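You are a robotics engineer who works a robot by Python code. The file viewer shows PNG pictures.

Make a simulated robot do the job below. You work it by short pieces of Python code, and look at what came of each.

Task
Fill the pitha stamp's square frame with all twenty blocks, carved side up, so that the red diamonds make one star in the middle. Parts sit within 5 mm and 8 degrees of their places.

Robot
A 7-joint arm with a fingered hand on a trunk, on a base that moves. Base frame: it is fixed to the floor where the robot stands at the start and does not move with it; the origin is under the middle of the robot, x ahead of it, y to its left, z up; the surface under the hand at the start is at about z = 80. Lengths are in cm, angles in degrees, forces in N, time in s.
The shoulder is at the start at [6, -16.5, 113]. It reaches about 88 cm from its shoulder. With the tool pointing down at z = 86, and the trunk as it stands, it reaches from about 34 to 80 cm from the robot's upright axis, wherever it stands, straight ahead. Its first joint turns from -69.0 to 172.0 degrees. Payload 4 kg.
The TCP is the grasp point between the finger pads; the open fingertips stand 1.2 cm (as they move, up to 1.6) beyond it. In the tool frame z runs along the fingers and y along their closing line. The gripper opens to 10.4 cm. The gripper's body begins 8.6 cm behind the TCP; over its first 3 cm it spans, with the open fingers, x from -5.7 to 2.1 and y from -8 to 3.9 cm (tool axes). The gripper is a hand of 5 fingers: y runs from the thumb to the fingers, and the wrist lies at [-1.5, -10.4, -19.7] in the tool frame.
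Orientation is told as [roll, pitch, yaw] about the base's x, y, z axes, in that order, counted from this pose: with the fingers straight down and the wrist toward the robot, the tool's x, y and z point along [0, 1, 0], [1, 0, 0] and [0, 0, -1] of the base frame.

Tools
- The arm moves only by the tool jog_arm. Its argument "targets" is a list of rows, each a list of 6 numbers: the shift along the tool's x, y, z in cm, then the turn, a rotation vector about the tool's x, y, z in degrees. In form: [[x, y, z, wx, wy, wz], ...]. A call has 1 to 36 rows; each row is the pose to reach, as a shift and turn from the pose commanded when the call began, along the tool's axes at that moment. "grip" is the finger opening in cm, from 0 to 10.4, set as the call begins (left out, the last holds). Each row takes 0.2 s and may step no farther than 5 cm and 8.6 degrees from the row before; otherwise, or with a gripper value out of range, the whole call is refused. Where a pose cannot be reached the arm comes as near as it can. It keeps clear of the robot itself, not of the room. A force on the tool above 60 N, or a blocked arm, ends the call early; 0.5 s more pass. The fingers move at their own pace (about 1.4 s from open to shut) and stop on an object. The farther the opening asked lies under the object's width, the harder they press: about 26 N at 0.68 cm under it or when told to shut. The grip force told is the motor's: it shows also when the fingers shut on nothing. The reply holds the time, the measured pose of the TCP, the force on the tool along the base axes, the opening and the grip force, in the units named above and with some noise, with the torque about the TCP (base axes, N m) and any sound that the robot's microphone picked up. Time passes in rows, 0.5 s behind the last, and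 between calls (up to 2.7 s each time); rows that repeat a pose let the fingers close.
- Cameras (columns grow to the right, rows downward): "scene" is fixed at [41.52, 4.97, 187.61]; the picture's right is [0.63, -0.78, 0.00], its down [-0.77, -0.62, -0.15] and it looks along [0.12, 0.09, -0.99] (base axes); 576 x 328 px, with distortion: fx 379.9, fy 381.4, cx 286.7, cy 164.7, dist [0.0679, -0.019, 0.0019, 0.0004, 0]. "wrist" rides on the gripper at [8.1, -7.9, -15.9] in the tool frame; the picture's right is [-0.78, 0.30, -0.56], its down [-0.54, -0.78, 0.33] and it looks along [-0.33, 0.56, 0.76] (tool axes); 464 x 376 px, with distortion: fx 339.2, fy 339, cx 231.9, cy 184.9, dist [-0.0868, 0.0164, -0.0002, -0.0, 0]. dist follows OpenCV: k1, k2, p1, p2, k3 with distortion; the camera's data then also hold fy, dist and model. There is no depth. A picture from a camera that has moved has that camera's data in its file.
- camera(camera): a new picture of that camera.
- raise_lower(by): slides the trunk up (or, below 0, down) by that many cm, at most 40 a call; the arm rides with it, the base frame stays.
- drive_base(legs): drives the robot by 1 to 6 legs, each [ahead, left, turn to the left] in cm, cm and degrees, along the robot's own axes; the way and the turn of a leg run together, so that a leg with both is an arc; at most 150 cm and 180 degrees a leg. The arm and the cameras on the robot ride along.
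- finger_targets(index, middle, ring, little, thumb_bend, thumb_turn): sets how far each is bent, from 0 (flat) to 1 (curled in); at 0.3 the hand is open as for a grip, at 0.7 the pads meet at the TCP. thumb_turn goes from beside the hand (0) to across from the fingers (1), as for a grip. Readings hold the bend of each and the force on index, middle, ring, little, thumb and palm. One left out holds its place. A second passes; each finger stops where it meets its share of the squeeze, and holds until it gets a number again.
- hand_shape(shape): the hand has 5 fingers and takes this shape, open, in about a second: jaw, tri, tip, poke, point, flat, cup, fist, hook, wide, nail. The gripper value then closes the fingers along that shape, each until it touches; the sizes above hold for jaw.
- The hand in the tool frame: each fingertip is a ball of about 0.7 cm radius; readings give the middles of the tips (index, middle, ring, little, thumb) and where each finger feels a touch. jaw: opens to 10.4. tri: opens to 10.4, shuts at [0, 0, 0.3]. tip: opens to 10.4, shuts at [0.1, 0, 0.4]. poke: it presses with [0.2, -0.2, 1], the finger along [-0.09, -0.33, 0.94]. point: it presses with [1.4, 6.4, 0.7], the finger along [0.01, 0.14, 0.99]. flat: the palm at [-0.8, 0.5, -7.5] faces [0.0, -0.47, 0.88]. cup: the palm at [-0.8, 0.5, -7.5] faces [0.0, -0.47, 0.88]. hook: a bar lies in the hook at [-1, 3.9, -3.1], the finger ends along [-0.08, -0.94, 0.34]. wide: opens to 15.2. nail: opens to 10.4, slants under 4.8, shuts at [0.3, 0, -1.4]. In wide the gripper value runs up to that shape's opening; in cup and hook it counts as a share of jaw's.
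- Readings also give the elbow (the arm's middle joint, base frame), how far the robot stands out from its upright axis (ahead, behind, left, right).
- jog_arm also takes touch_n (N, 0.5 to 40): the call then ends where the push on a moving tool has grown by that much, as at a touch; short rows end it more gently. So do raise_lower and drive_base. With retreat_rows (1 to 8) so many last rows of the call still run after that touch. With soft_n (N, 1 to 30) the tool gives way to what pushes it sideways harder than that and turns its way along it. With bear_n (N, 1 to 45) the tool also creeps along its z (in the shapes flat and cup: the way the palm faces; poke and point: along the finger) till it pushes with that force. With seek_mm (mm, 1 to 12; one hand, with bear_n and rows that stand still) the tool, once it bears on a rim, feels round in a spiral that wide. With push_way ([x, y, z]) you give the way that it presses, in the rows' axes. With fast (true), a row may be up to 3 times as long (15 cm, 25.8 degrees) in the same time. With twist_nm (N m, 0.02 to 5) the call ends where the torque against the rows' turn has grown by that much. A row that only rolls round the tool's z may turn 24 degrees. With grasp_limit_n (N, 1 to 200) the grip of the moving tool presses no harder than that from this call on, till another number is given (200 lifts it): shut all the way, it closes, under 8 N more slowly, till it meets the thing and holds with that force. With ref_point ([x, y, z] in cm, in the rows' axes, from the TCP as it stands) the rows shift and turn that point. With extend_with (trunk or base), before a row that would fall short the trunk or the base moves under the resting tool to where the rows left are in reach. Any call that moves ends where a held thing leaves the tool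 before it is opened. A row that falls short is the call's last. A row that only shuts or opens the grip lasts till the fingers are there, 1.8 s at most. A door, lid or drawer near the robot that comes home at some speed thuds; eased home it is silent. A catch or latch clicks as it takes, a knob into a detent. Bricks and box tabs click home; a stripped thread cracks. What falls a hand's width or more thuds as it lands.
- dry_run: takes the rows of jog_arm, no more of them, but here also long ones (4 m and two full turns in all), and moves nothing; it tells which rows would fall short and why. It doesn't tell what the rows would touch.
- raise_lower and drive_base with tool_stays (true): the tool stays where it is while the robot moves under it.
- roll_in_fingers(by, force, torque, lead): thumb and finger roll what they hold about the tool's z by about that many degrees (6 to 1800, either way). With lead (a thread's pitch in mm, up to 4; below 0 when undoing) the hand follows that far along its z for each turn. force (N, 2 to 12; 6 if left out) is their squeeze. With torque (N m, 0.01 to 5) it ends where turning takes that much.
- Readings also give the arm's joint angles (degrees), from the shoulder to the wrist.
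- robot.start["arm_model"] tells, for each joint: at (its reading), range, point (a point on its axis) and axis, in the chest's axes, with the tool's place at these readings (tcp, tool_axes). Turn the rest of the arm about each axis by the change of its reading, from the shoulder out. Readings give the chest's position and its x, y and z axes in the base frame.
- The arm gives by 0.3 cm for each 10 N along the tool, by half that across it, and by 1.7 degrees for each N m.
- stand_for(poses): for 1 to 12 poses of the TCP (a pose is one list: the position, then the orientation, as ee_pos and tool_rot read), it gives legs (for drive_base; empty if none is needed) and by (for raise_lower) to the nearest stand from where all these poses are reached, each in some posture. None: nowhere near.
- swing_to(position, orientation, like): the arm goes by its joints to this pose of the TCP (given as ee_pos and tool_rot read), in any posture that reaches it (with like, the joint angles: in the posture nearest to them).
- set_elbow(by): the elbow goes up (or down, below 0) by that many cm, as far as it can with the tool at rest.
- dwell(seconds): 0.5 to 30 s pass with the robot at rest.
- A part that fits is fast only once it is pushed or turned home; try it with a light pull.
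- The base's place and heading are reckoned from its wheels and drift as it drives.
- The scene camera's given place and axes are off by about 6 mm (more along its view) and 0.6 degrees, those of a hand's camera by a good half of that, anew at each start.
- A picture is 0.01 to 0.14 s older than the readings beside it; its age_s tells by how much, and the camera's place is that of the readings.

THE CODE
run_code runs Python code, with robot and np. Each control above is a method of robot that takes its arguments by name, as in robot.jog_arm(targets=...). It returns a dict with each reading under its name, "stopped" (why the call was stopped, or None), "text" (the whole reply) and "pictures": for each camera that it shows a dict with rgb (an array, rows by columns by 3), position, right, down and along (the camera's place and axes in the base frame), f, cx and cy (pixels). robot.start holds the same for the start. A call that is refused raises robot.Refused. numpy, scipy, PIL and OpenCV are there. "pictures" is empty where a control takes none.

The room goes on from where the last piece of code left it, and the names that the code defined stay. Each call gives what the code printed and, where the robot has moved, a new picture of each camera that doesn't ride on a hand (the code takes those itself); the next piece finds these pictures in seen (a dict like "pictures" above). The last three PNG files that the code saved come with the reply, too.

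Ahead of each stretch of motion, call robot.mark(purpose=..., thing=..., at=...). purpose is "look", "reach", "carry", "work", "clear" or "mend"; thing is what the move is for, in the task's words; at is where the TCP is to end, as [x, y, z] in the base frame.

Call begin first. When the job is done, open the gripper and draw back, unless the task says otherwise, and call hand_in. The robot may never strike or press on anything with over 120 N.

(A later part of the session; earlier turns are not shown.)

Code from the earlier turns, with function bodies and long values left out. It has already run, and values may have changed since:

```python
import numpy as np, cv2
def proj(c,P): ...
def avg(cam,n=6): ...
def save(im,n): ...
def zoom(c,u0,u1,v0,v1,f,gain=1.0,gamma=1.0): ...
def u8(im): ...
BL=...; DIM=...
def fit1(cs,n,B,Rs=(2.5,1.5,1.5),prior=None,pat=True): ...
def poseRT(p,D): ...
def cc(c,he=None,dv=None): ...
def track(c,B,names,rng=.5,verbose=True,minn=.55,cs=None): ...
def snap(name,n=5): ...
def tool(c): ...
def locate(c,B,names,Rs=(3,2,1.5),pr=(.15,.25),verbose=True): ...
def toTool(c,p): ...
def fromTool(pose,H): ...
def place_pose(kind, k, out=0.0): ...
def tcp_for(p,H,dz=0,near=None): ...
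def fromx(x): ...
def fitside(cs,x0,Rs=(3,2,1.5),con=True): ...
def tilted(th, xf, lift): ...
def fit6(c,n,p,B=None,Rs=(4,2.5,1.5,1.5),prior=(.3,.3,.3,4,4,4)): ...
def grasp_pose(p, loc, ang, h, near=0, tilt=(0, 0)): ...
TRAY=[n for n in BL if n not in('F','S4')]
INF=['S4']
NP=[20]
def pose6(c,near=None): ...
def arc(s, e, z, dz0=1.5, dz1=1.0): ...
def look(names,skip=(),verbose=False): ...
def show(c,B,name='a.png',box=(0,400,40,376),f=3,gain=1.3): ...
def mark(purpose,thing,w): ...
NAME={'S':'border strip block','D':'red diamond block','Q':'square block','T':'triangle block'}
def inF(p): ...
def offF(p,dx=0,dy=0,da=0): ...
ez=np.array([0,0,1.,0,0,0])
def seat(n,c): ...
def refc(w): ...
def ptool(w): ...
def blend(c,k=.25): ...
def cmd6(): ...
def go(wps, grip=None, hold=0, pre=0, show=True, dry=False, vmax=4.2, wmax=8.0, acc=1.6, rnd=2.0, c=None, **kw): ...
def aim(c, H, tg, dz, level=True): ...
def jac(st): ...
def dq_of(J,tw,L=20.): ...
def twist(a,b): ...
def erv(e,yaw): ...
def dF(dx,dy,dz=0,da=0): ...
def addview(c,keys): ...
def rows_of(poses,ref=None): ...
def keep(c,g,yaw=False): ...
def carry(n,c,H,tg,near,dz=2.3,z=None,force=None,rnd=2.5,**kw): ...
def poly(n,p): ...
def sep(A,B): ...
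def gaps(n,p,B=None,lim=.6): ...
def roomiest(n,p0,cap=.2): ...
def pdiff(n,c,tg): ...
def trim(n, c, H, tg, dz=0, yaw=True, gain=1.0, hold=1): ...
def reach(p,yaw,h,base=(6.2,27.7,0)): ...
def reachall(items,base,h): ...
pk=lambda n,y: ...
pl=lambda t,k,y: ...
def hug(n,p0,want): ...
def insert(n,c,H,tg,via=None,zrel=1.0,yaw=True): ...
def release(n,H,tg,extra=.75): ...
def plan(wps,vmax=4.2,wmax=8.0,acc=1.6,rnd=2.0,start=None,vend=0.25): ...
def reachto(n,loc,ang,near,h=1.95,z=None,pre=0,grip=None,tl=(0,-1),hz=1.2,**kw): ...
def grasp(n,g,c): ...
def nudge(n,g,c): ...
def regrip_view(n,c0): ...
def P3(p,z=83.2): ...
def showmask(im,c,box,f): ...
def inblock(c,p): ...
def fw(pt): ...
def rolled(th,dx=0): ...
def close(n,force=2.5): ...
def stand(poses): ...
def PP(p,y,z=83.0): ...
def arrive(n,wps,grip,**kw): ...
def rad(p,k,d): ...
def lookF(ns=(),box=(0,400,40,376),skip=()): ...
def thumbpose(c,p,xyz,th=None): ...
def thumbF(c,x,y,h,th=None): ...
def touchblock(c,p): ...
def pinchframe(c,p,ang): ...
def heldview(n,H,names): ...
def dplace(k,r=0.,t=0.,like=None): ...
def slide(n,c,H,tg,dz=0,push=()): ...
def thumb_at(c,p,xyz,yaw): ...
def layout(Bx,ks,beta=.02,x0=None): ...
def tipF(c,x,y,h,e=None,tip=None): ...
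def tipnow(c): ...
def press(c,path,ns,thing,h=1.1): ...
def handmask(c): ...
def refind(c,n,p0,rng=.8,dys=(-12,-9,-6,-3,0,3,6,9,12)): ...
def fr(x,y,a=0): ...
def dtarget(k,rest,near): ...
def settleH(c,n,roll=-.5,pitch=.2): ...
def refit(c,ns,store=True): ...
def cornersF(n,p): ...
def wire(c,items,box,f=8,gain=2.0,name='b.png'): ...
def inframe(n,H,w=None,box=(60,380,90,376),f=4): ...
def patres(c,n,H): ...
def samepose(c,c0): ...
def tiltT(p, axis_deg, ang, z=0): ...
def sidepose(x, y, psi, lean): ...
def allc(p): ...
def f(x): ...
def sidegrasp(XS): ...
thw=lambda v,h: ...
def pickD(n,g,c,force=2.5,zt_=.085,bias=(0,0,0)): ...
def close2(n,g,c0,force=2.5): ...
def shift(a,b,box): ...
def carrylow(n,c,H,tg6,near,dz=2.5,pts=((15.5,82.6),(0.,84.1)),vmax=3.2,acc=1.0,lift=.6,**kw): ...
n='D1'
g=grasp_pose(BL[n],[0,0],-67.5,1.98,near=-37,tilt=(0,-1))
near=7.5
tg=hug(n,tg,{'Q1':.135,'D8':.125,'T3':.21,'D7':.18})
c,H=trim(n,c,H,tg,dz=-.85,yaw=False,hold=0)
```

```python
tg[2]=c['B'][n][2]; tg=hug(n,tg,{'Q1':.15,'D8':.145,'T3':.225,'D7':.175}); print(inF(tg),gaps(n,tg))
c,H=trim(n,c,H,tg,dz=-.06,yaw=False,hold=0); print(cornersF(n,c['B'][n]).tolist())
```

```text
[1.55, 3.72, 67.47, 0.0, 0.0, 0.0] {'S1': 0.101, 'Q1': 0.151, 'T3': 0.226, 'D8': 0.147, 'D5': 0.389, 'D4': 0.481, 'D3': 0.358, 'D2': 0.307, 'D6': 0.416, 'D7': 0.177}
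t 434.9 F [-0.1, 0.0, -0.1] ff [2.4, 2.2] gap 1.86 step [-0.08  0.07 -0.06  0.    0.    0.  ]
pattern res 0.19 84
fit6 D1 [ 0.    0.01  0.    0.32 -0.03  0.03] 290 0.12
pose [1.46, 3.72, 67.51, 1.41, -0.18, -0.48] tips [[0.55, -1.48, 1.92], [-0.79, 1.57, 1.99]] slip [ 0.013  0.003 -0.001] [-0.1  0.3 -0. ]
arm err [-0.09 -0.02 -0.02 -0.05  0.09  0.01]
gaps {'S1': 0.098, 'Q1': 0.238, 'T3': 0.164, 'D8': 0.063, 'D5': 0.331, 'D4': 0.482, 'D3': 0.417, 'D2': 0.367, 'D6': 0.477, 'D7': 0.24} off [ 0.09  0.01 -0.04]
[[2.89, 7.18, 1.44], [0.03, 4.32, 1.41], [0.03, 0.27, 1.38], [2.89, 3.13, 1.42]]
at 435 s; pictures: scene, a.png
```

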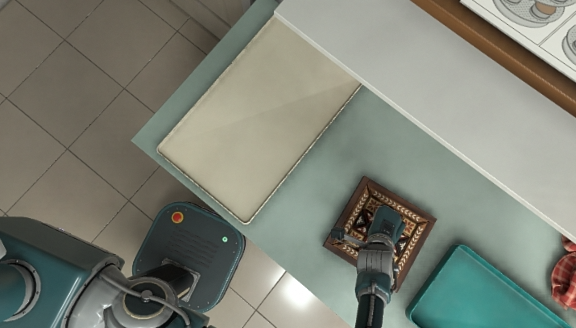

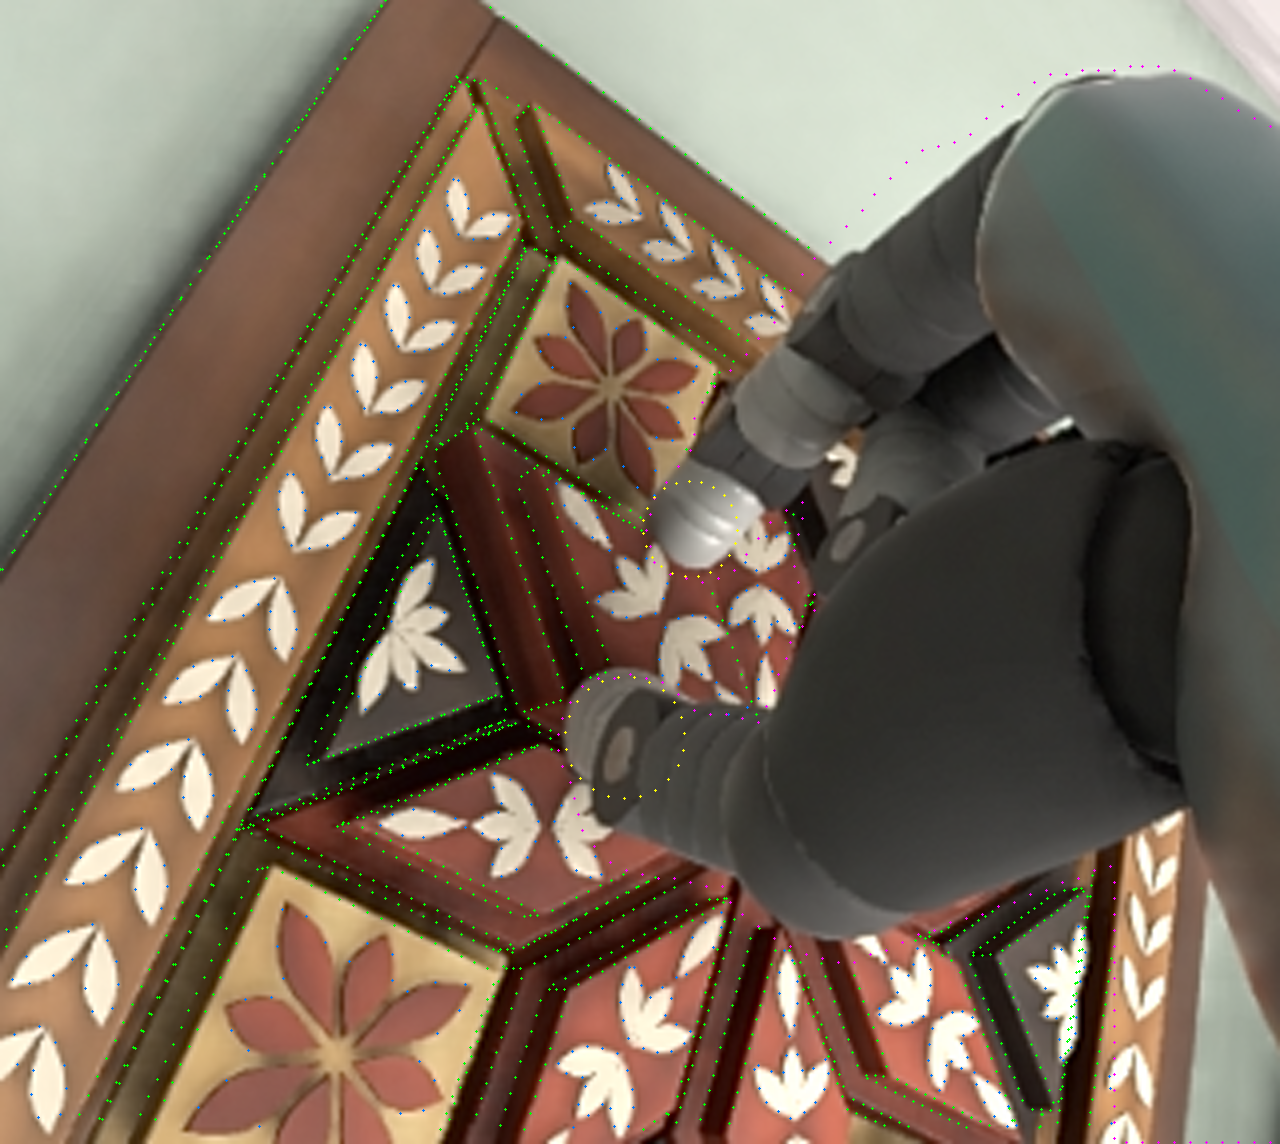

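```python
s=pose6(c); w=s+[.035,-.01,-.21,0,0,0]
r=go([w],c=c,vmax=.2,acc=.3,show=False); print(r['contact_force'],r['finger forces'],r['finger_gap'],r['touch'])
Hp=H; c,H=inframe(n,H,w); print(cornersF(n,c['B'][n]).tolist(),gaps(n,c['B'][n])); pr=fromTool(tool(c),Hp); print('rigid',cornersF(n,pr).tolist(),gaps(n,pr))
```

```text
[-0.4, 0.4, -0.1] [2.3, 0.0, 0.1, 0.1, 2.3, 0.0] 1.86 [[0.11, 0.88, 0.47], None, None, None, [0.02, -1.23, 0.35]]
pattern res 0.17 84
pose [1.53, 3.72, 67.51, 1.1, -0.19, -0.52] tips [[0.55, -1.48, 1.92], [-0.79, 1.57, 1.99]] slip [0. 0. 0.] [0. 0. 0.]
arm err [ 0.04  0.02 -0.1   0.04 -0.02 -0.  ]
[[2.96, 7.18, 1.14], [0.1, 4.31, 1.1], [0.1, 0.27, 1.07], [2.96, 3.13, 1.11]] {'S1': 0.1, 'Q1': 0.166, 'T3': 0.216, 'D8': 0.134, 'D5': 0.379, 'D4': 0.48, 'D3': 0.366, 'D2': 0.316, 'D6': 0.425, 'D7': 0.188}
rigid [[2.96, 7.18, 1.14], [0.1, 4.31, 1.1], [0.1, 0.27, 1.07], [2.96, 3.13, 1.11]] {'S1': 0.1, 'Q1': 0.166, 'T3': 0.216, 'D8': 0.134, 'D5': 0.379, 'D4': 0.48, 'D3': 0.366, 'D2': 0.316, 'D6': 0.425, 'D7': 0.188}
at 436 s; pictures: scene, a.png
```

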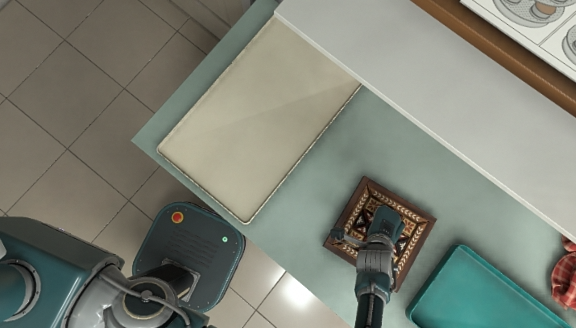

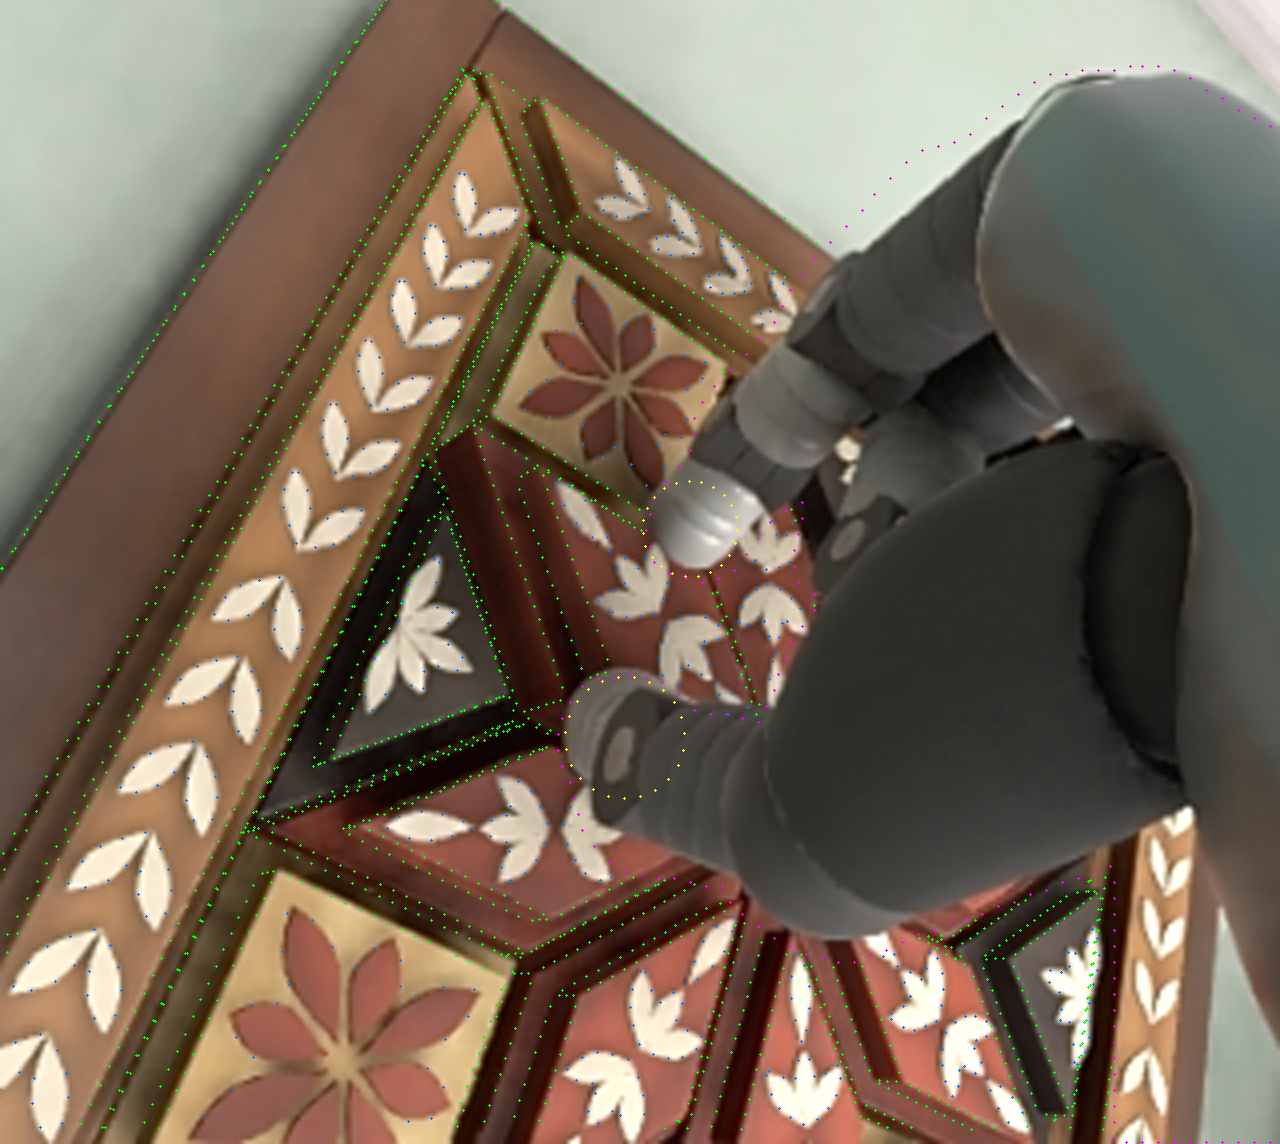

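```python
mark('clear',NAME['D'],cmd6()); c=release(n,H,tg,extra=.25); refit(c,['D7','Q1','T3','D8'],store=False)
```

```text
fit6 D1 [-0.02  0.03  0.04  0.48 -0.04  0.33] 245 0.09
t 437.0 landed 0.88 [1.44, 3.69, 68.57, 0.0, 0.0, 0.0] (241, 0.08) 6dof [1.42, 3.73, 68.91, 0.04, 0.08, -0.48] gaps {'S1': 0.103, 'Q1': 0.253, 'T3': 0.118, 'D8': 0.058, 'D5': 0.317, 'D4': 0.426, 'D3': 0.35, 'D2': 0.297, 'D6': 0.409, 'D7': 0.207} ff [0.1, 0.0] []
D7 [3.7, 1.57, 22.97] -> [3.7, 1.57, 22.82] (146, 0.13)
Q1 [5.18, 5.2, -0.19] -> [5.17, 5.2, 0.09] (294, 0.17)
T3 [-0.11, 6.32, -89.77] -> [-0.11, 6.32, -89.85] (307, 0.13)
D8 [-1.49, 3.64, -67.04] -> [-1.49, 3.64, -67.0] (344, 0.1)
at 437 s; pictures: scene, a.png
```

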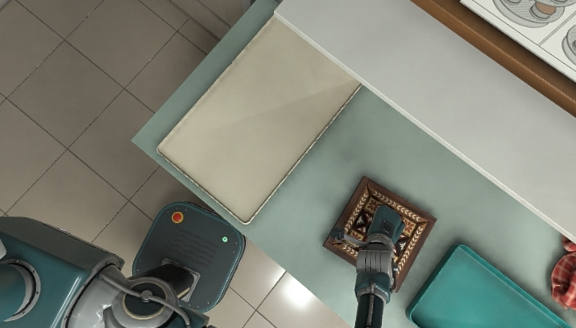

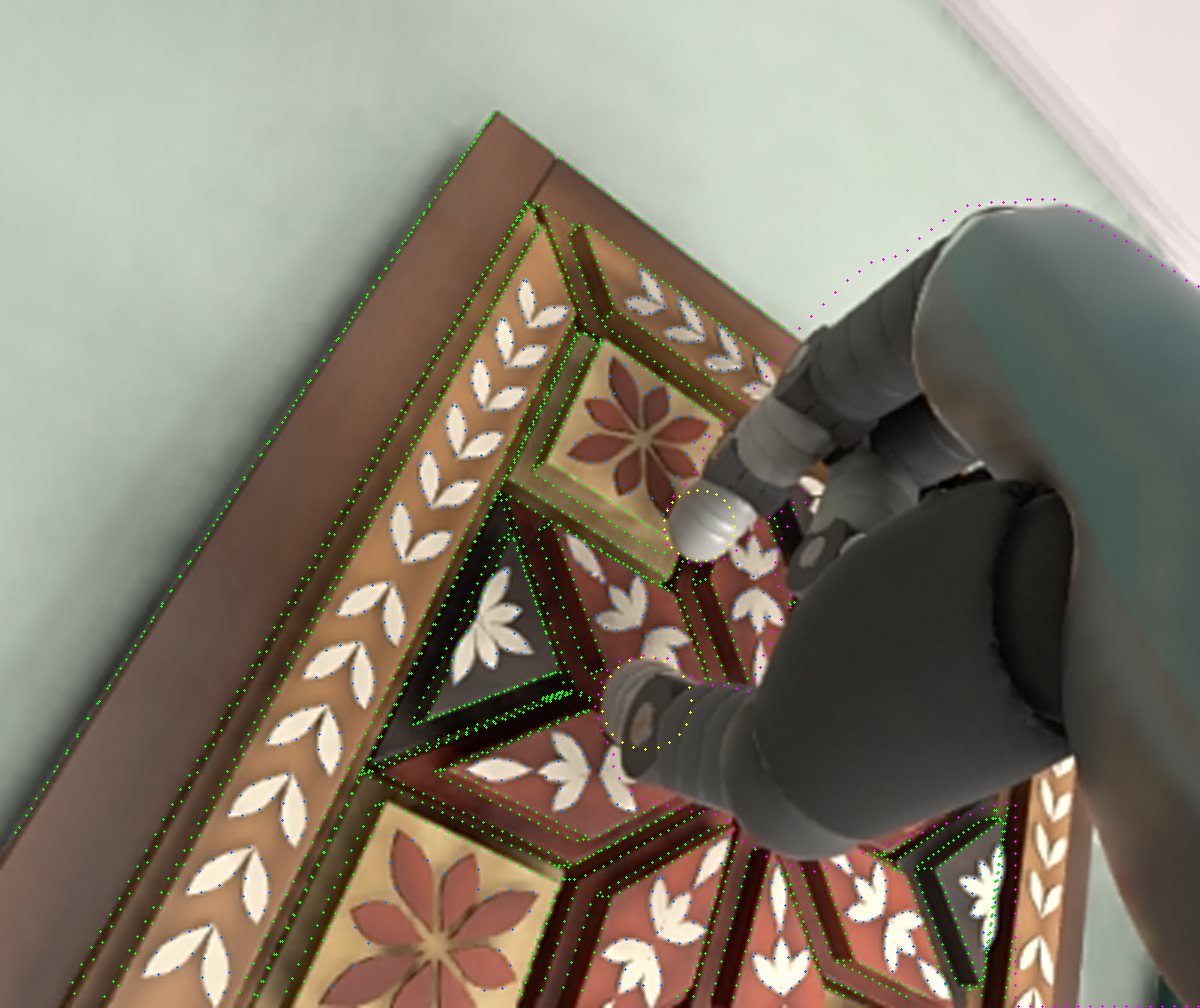

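```python
s=cmd6(); k0=cc(c); p0,R0=tool(c); Rf,tf=poseRT(BL['F'],DIM)
gx=np.linspace(-9.8,9.8,15); G=np.array([tf+Rf@[x,y,2] for x in gx for y in gx])
best=[]
for dx in np.arange(-22,1,2.):
  for dy in np.arange(-20,8,2.):
    for dz in (8,10,12,14,16):
        uv=proj(k0,G-np.array([dx,dy,dz])); ok=(uv[:,0]>3)&(uv[:,0]<460)&(uv[:,1]>3)&(uv[:,1]<372); u=np.clip(uv.round().astype(int),0,[463,375]); ok&=~c['mask'][u[:,1],u[:,0]]
        best.append((round(ok.mean(),2),-np.linalg.norm([dx,dy,dz]).round(1),dx,dy,dz))
best.sort(reverse=True); print(best[:8])
d=np.array(best[0][2:]); go([s+ez*3,s+np.r_[d,0,0,0]],dry=True)
```

```text
[(np.float64(1.0), np.float64(-21.0), np.float64(-12.0), np.float64(-10.0), 14), (np.float64(1.0), np.float64(-21.0), np.float64(-14.0), np.float64(-12.0), 10), (np.float64(1.0), np.float64(-22.2), np.float64(-14.0), np.float64(-10.0), 14), (np.float64(1.0), np.float64(-23.3), np.float64(-16.0), np.float64(-12.0), 12), (np.float64(1.0), np.float64(-23.5), np.float64(-14.0), np.float64(-10.0), 16), (np.float64(1.0), np.float64(-23.5), np.float64(-16.0), np.float64(-10.0), 14), (np.float64(1.0), np.float64(-24.4), np.float64(-16.0), np.float64(-12.0), 14), (np.float64(1.0), np.float64(-24.7), np.float64(-16.0), np.float64(-10.0), 16)]
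10 every row is in reach
at 437 s; pictures: scene
```

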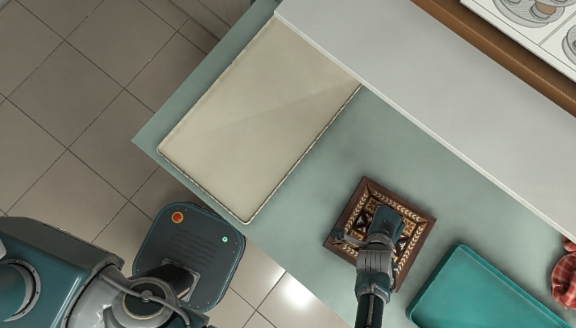

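```python
e=s+[-14,-10,14,0,0,0]; mark('clear','pitha stamp',e)
r=go([s+[-.2,-.1,3.,0,0,0]],rnd=0); assert not r['stopped']
r=go([e],grip=10.4); assert not r['stopped']
NP[0]+=1; c=snap('P%d'%NP[0],10); B={k:BL[k] for k in ['F']+INF}; locate(c,B,['F']+INF)
save(u8(zoom(c,0,300,20,376,3,1.3,.75)),'a.png')
sc_=avg('scene',8); save(u8(zoom(sc_,305,455,160,310,6,1.3,.8)),'b.png')
ideal=[(kd,kk,place_pose(kd,kk)) for kd,m_ in(('S',4),('Q',4),('T',4),('D',8)) for kk in range(m_)]; used=set()
for q in INF:
    p3,ql=fit1([c],q,B); p=fit6(c,q,p3,B,Rs=(2,1.5),prior=(.3,.3,.3,4,4,4))
    kd,kk,pi=min([i for i in ideal if i[0]==q[0]],key=lambda i:np.linalg.norm(i[2][:2]-p3[:2])); used.add((kd,kk)); sym={'S':360,'T':360,'Q':90,'D':180}[kd]
    print('   ',q,kd,kk,'off mm',round(10*np.linalg.norm(p3[:2]-pi[:2]),1),'deg',round((p3[2]-pi[2]+sym/2)%sym-sym/2,1),'moved',round(10*np.linalg.norm(p3[:2]-BL[q][:2]),1),'z,tilt',inF(p)[3:],ql)
print(len(used))
```

```text
t 438.2 pos [57.15, -13.09, 87.9] rot [-0.2, -1.3, 7.4] F [0.4, -0.1, -1.2] gap 2.3 gf 0.0 ff [0.0, 0.1] tips [[0.06, 1.92, 0.44], [0.01, -2.01, 0.26]] touch None cam [  8.02  -7.87 -15.79] stop None 
   rows 4 q [38.7, 100.5, -79.3, 100.6, 66.7, -12.2, 30.1] elbow [22.54, -19.55, 128.35] chest z 124.85 []
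t 441.2 pos [43.48, -23.06, 98.86] rot [-0.6, -1.7, 7.3] F [0.3, 0.4, -0.2] gap 9.9 gf 0.0 ff [0.0, 0.0] tips [[0.01, 5.78, 0.25], [0.02, -5.99, 0.18]] touch None cam [  8.03  -7.76 -15.78] stop None 
   rows 10 q [67.2, 129.9, -96.1, 106.7, 121.6, -28.1, -36.1] elbow [4.65, -17.44, 132.82] chest z 125.07 []
loc ['F', 'S4', 'S1', 'S3', 'S2', 'Q1', 'Q2', 'Q4', 'Q3', 'T4', 'T3', 'T1', 'D8', 'T2', 'D5', 'D4', 'D3', 'D2', 'D6', 'D7', 'D1'] dv [-0.07 -0.03  0.07  0.04  0.    0.07] n 9932 med 0.14
fit6 S4 [-0.05  0.01  0.08  0.31 -0.63  0.19] 786 0.17
    S4 S 0 off mm 1.2 deg 0.0 moved 0.1 z,tilt [0.08, 0.22, -0.66] (785, 0.18)
fit6 S1 [ 0.04 -0.05 -0.03 -1.73 -0.44 -0.05] 901 0.12
    S1 S 1 off mm 0.5 deg 0.0 moved 0.1 z,tilt [-0.03, -0.21, 1.77] (899, 0.15)
fit6 S3 [-0.    0.03  0.01  0.74 -0.01  0.06] 893 0.12
    S3 S 3 off mm 0.8 deg 0.0 moved 0.1 z,tilt [0.01, 0.1, 0.73] (892, 0.11)
fit6 S2 [-0.04  0.01  0.05  0.25  0.5   0.14] 868 0.15
    S2 S 2 off mm 1.4 deg 0.0 moved 0.1 z,tilt [0.05, -0.31, -0.46] (865, 0.15)
fit6 Q1 [-0.01 -0.02  0.07 -0.44 -1.16 -0.25] 411 0.07
    Q1 Q 0 off mm 1.6 deg 0.2 moved 0.1 z,tilt [0.07, -0.59, -1.09] (409, 0.09)
fit6 Q2 [ 0.02  0.01  0.03  0.12 -1.09  0.13] 379 0.14
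    Q2 Q 3 off mm 1.9 deg -0.2 moved 0.3 z,tilt [0.03, -0.02, -1.1] (376, 0.14)
fit6 Q4 [ 0.07 -0.   -0.06  0.35 -0.95  0.2 ] 399 0.1
    Q4 Q 2 off mm 1.4 deg 0.0 moved 0.2 z,tilt [-0.06, 0.22, -0.99] (395, 0.12)
fit6 Q3 [ 0.03 -0.02 -0.   -0.84 -0.7  -0.24] 442 0.06
    Q3 Q 1 off mm 1.2 deg -0.0 moved 0.2 z,tilt [-0.0, -0.93, -0.59] (439, 0.08)
fit6 T4 [-0.06  0.01  0.12  0.42 -1.13  0.08] 274 0.18
    T4 T 0 off mm 2.2 deg -0.0 moved 0.4 z,tilt [0.12, -0.27, 1.18] (271, 0.21)
fit6 T3 [-0.05  0.02  0.09  1.13 -0.02  0.05] 272 0.11
    T3 T 1 off mm 2.0 deg 0.1 moved 0.3 z,tilt [0.09, 0.16, 1.12] (267, 0.13)
fit6 T1 [-0.09  0.03  0.16  0.69  0.1   0.33] 271 0.15
    T1 T 2 off mm 1.3 deg -0.6 moved 0.2 z,tilt [0.16, 0.7, 0.01] (267, 0.17)
fit6 D8 [-0.09 -0.02  0.13 -0.33  0.01 -0.11] 389 0.14
    D8 D 2 off mm 0.7 deg 1.0 moved 0.1 z,tilt [0.13, -0.18, -0.28] (388, 0.15)
fit6 T2 [ 0.01  0.03  0.14 -0.02 -2.49  0.7 ] 275 0.13
    T2 T 3 off mm 1.5 deg 1.2 moved 0.2 z,tilt [0.14, -2.46, 0.41] (272, 0.17)
fit6 D5 [-0.04 -0.03  0.05 -0.78  0.3  -0.01] 444 0.11
    D5 D 3 off mm 1.2 deg 0.9 moved 0.1 z,tilt [0.05, -0.83, 0.1] (443, 0.12)
fit6 D4 [ 0.01  0.   -0.04  0.18  0.31 -0.2 ] 417 0.09
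    D4 D 4 off mm 1.9 deg -0.4 moved 0.0 z,tilt [-0.04, 0.31, 0.18] (443, 0.08)
fit6 D3 [-0.07  0.01  0.13 -0.23 -0.52 -0.1 ] 359 0.15
    D3 D 5 off mm 1.2 deg -1.6 moved 0.1 z,tilt [0.13, -0.57, 0.07] (357, 0.17)
fit6 D2 [-0.03 -0.01  0.05 -0.66 -0.11 -0.33] 383 0.16
    D2 D 6 off mm 0.6 deg -0.9 moved 0.1 z,tilt [0.05, 0.22, 0.63] (381, 0.17)
fit6 D6 [-0.03  0.02  0.02  0.64  0.22  0.07] 453 0.11
    D6 D 7 off mm 2.2 deg -0.1 moved 0.1 z,tilt [0.02, 0.56, 0.38] (451, 0.11)
fit6 D7 [ 0.01  0.04  0.01  1.1  -0.36  0.37] 429 0.13
    D7 D 0 off mm 1.6 deg 0.5 moved 0.1 z,tilt [0.01, 0.76, -0.87] (426, 0.16)
fit6 D1 [ 0.06  0.01 -0.03  0.18 -0.87  0.25] 375 0.13
    D1 D 1 off mm 1.2 deg 0.9 moved 0.1 z,tilt [-0.03, -0.8, -0.38] (377, 0.14)
20
at 441 s; pictures: scene, a.png, b.png
```

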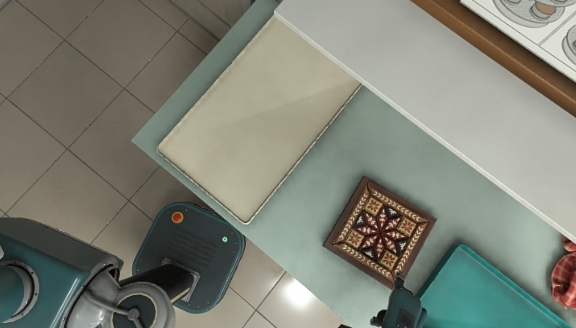

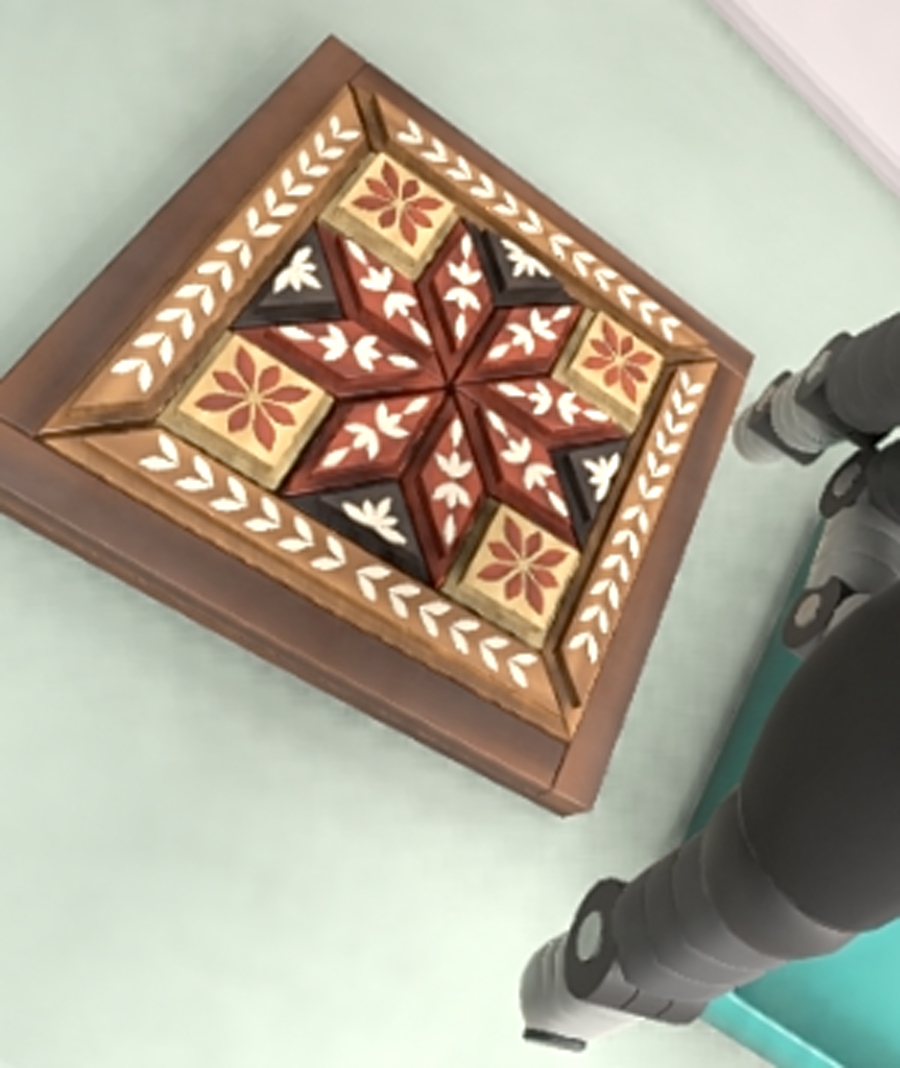

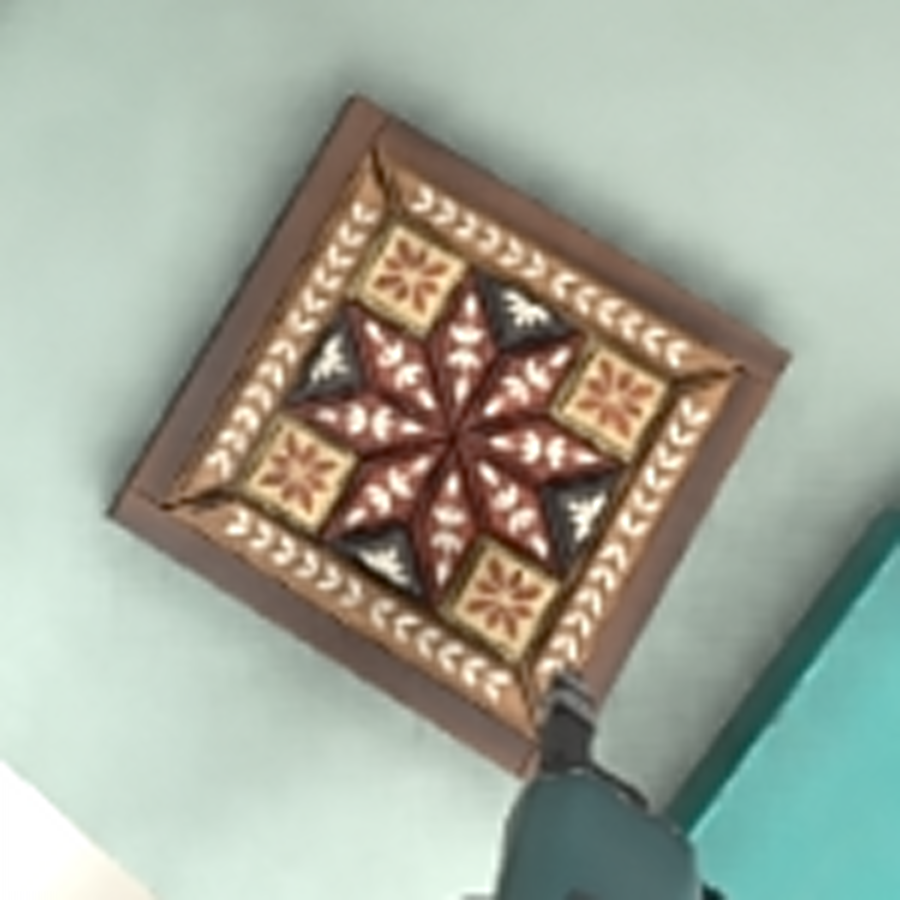

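```python
s0=robot.start['pictures']['scene']['rgb']; s1=sc_['rgb']
save(np.vstack([cv2.resize(np.asarray(s0).astype(np.uint8),None,fx=2,fy=2),cv2.resize(np.clip(s1,0,255).astype(np.uint8),None,fx=2,fy=2)]),'a.png')
for nm,box in (('frame corner',(345,385,168,190)),('box',(440,500,236,280)),('cloth',(545,576,235,310)),('tray',(225,300,170,230))):
    print(nm,shift({'rgb':np.asarray(s0)},{'rgb':s1},box))
```

```text
frame corner (array([ 0.02, -0.03], dtype=float32), 0.964)
box (array([ 0., -0.], dtype=float32), 0.997)
cloth (array([-0.02,  0.01], dtype=float32), 0.999)
Traceback (most recent call last):
  File "code267", line 4, in <module>
    print(nm,shift({'rgb':np.asarray(s0)},{'rgb':s1},box))
             ~~~~~^^^^^^^^^^^^^^^^^^^^^^^^^^^^^^^^^^^^^^^
  File "code230", line 3, in shift
    w=np.eye(2,3,dtype=np.float32); cc_,w=cv2.findTransformECC(A,Bm,w,cv2.MOTION_TRANSLATION,(3,100,1e-6),None,1); return w[:,2].round(2),round(cc_,3)
                                          ~~~~~~~~~~~~~~~~~~~~^^^^^^^^^^^^^^^^^^^^^^^^^^^^^^^^^^^^^^^^^^^^^^^^^^^
cv2.error: OpenCV(4.12.0) /io/opencv/modules/video/src/ecc.cpp:589: error: (-7:Iterations do not converge) The algorithm stopped before its convergence. The correlation is going to be minimized. Images may be uncorrelated or non-overlapped in function 'findTransformECC'
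at 441 s; pictures: a.png
```

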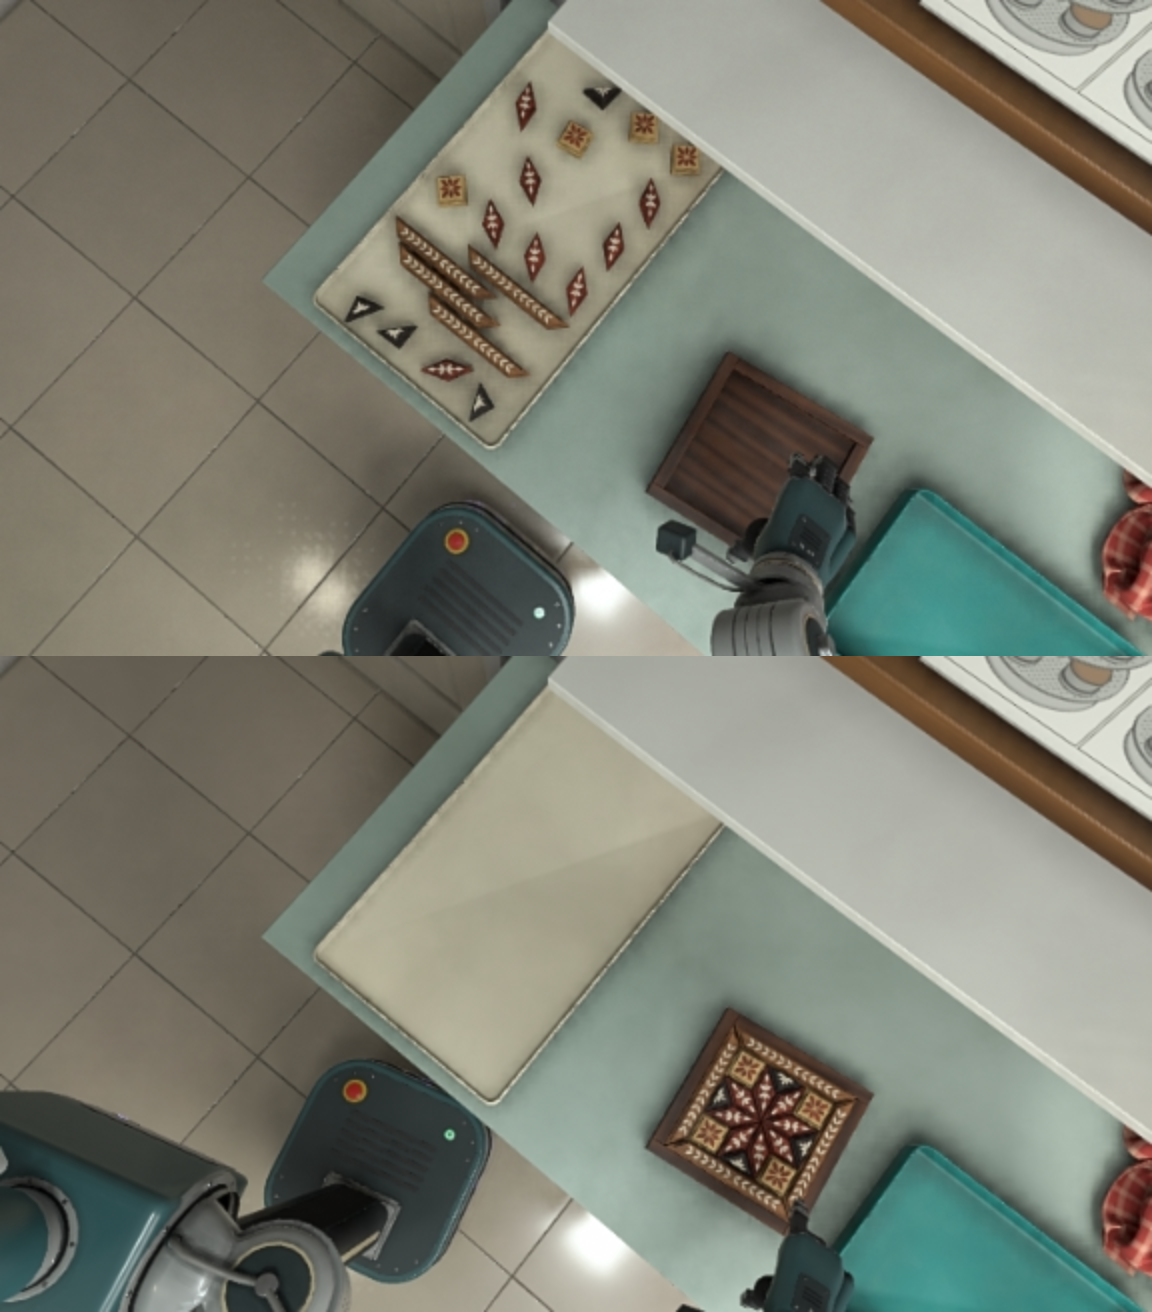

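Request:
hand_in()

```text
Handed in.
```

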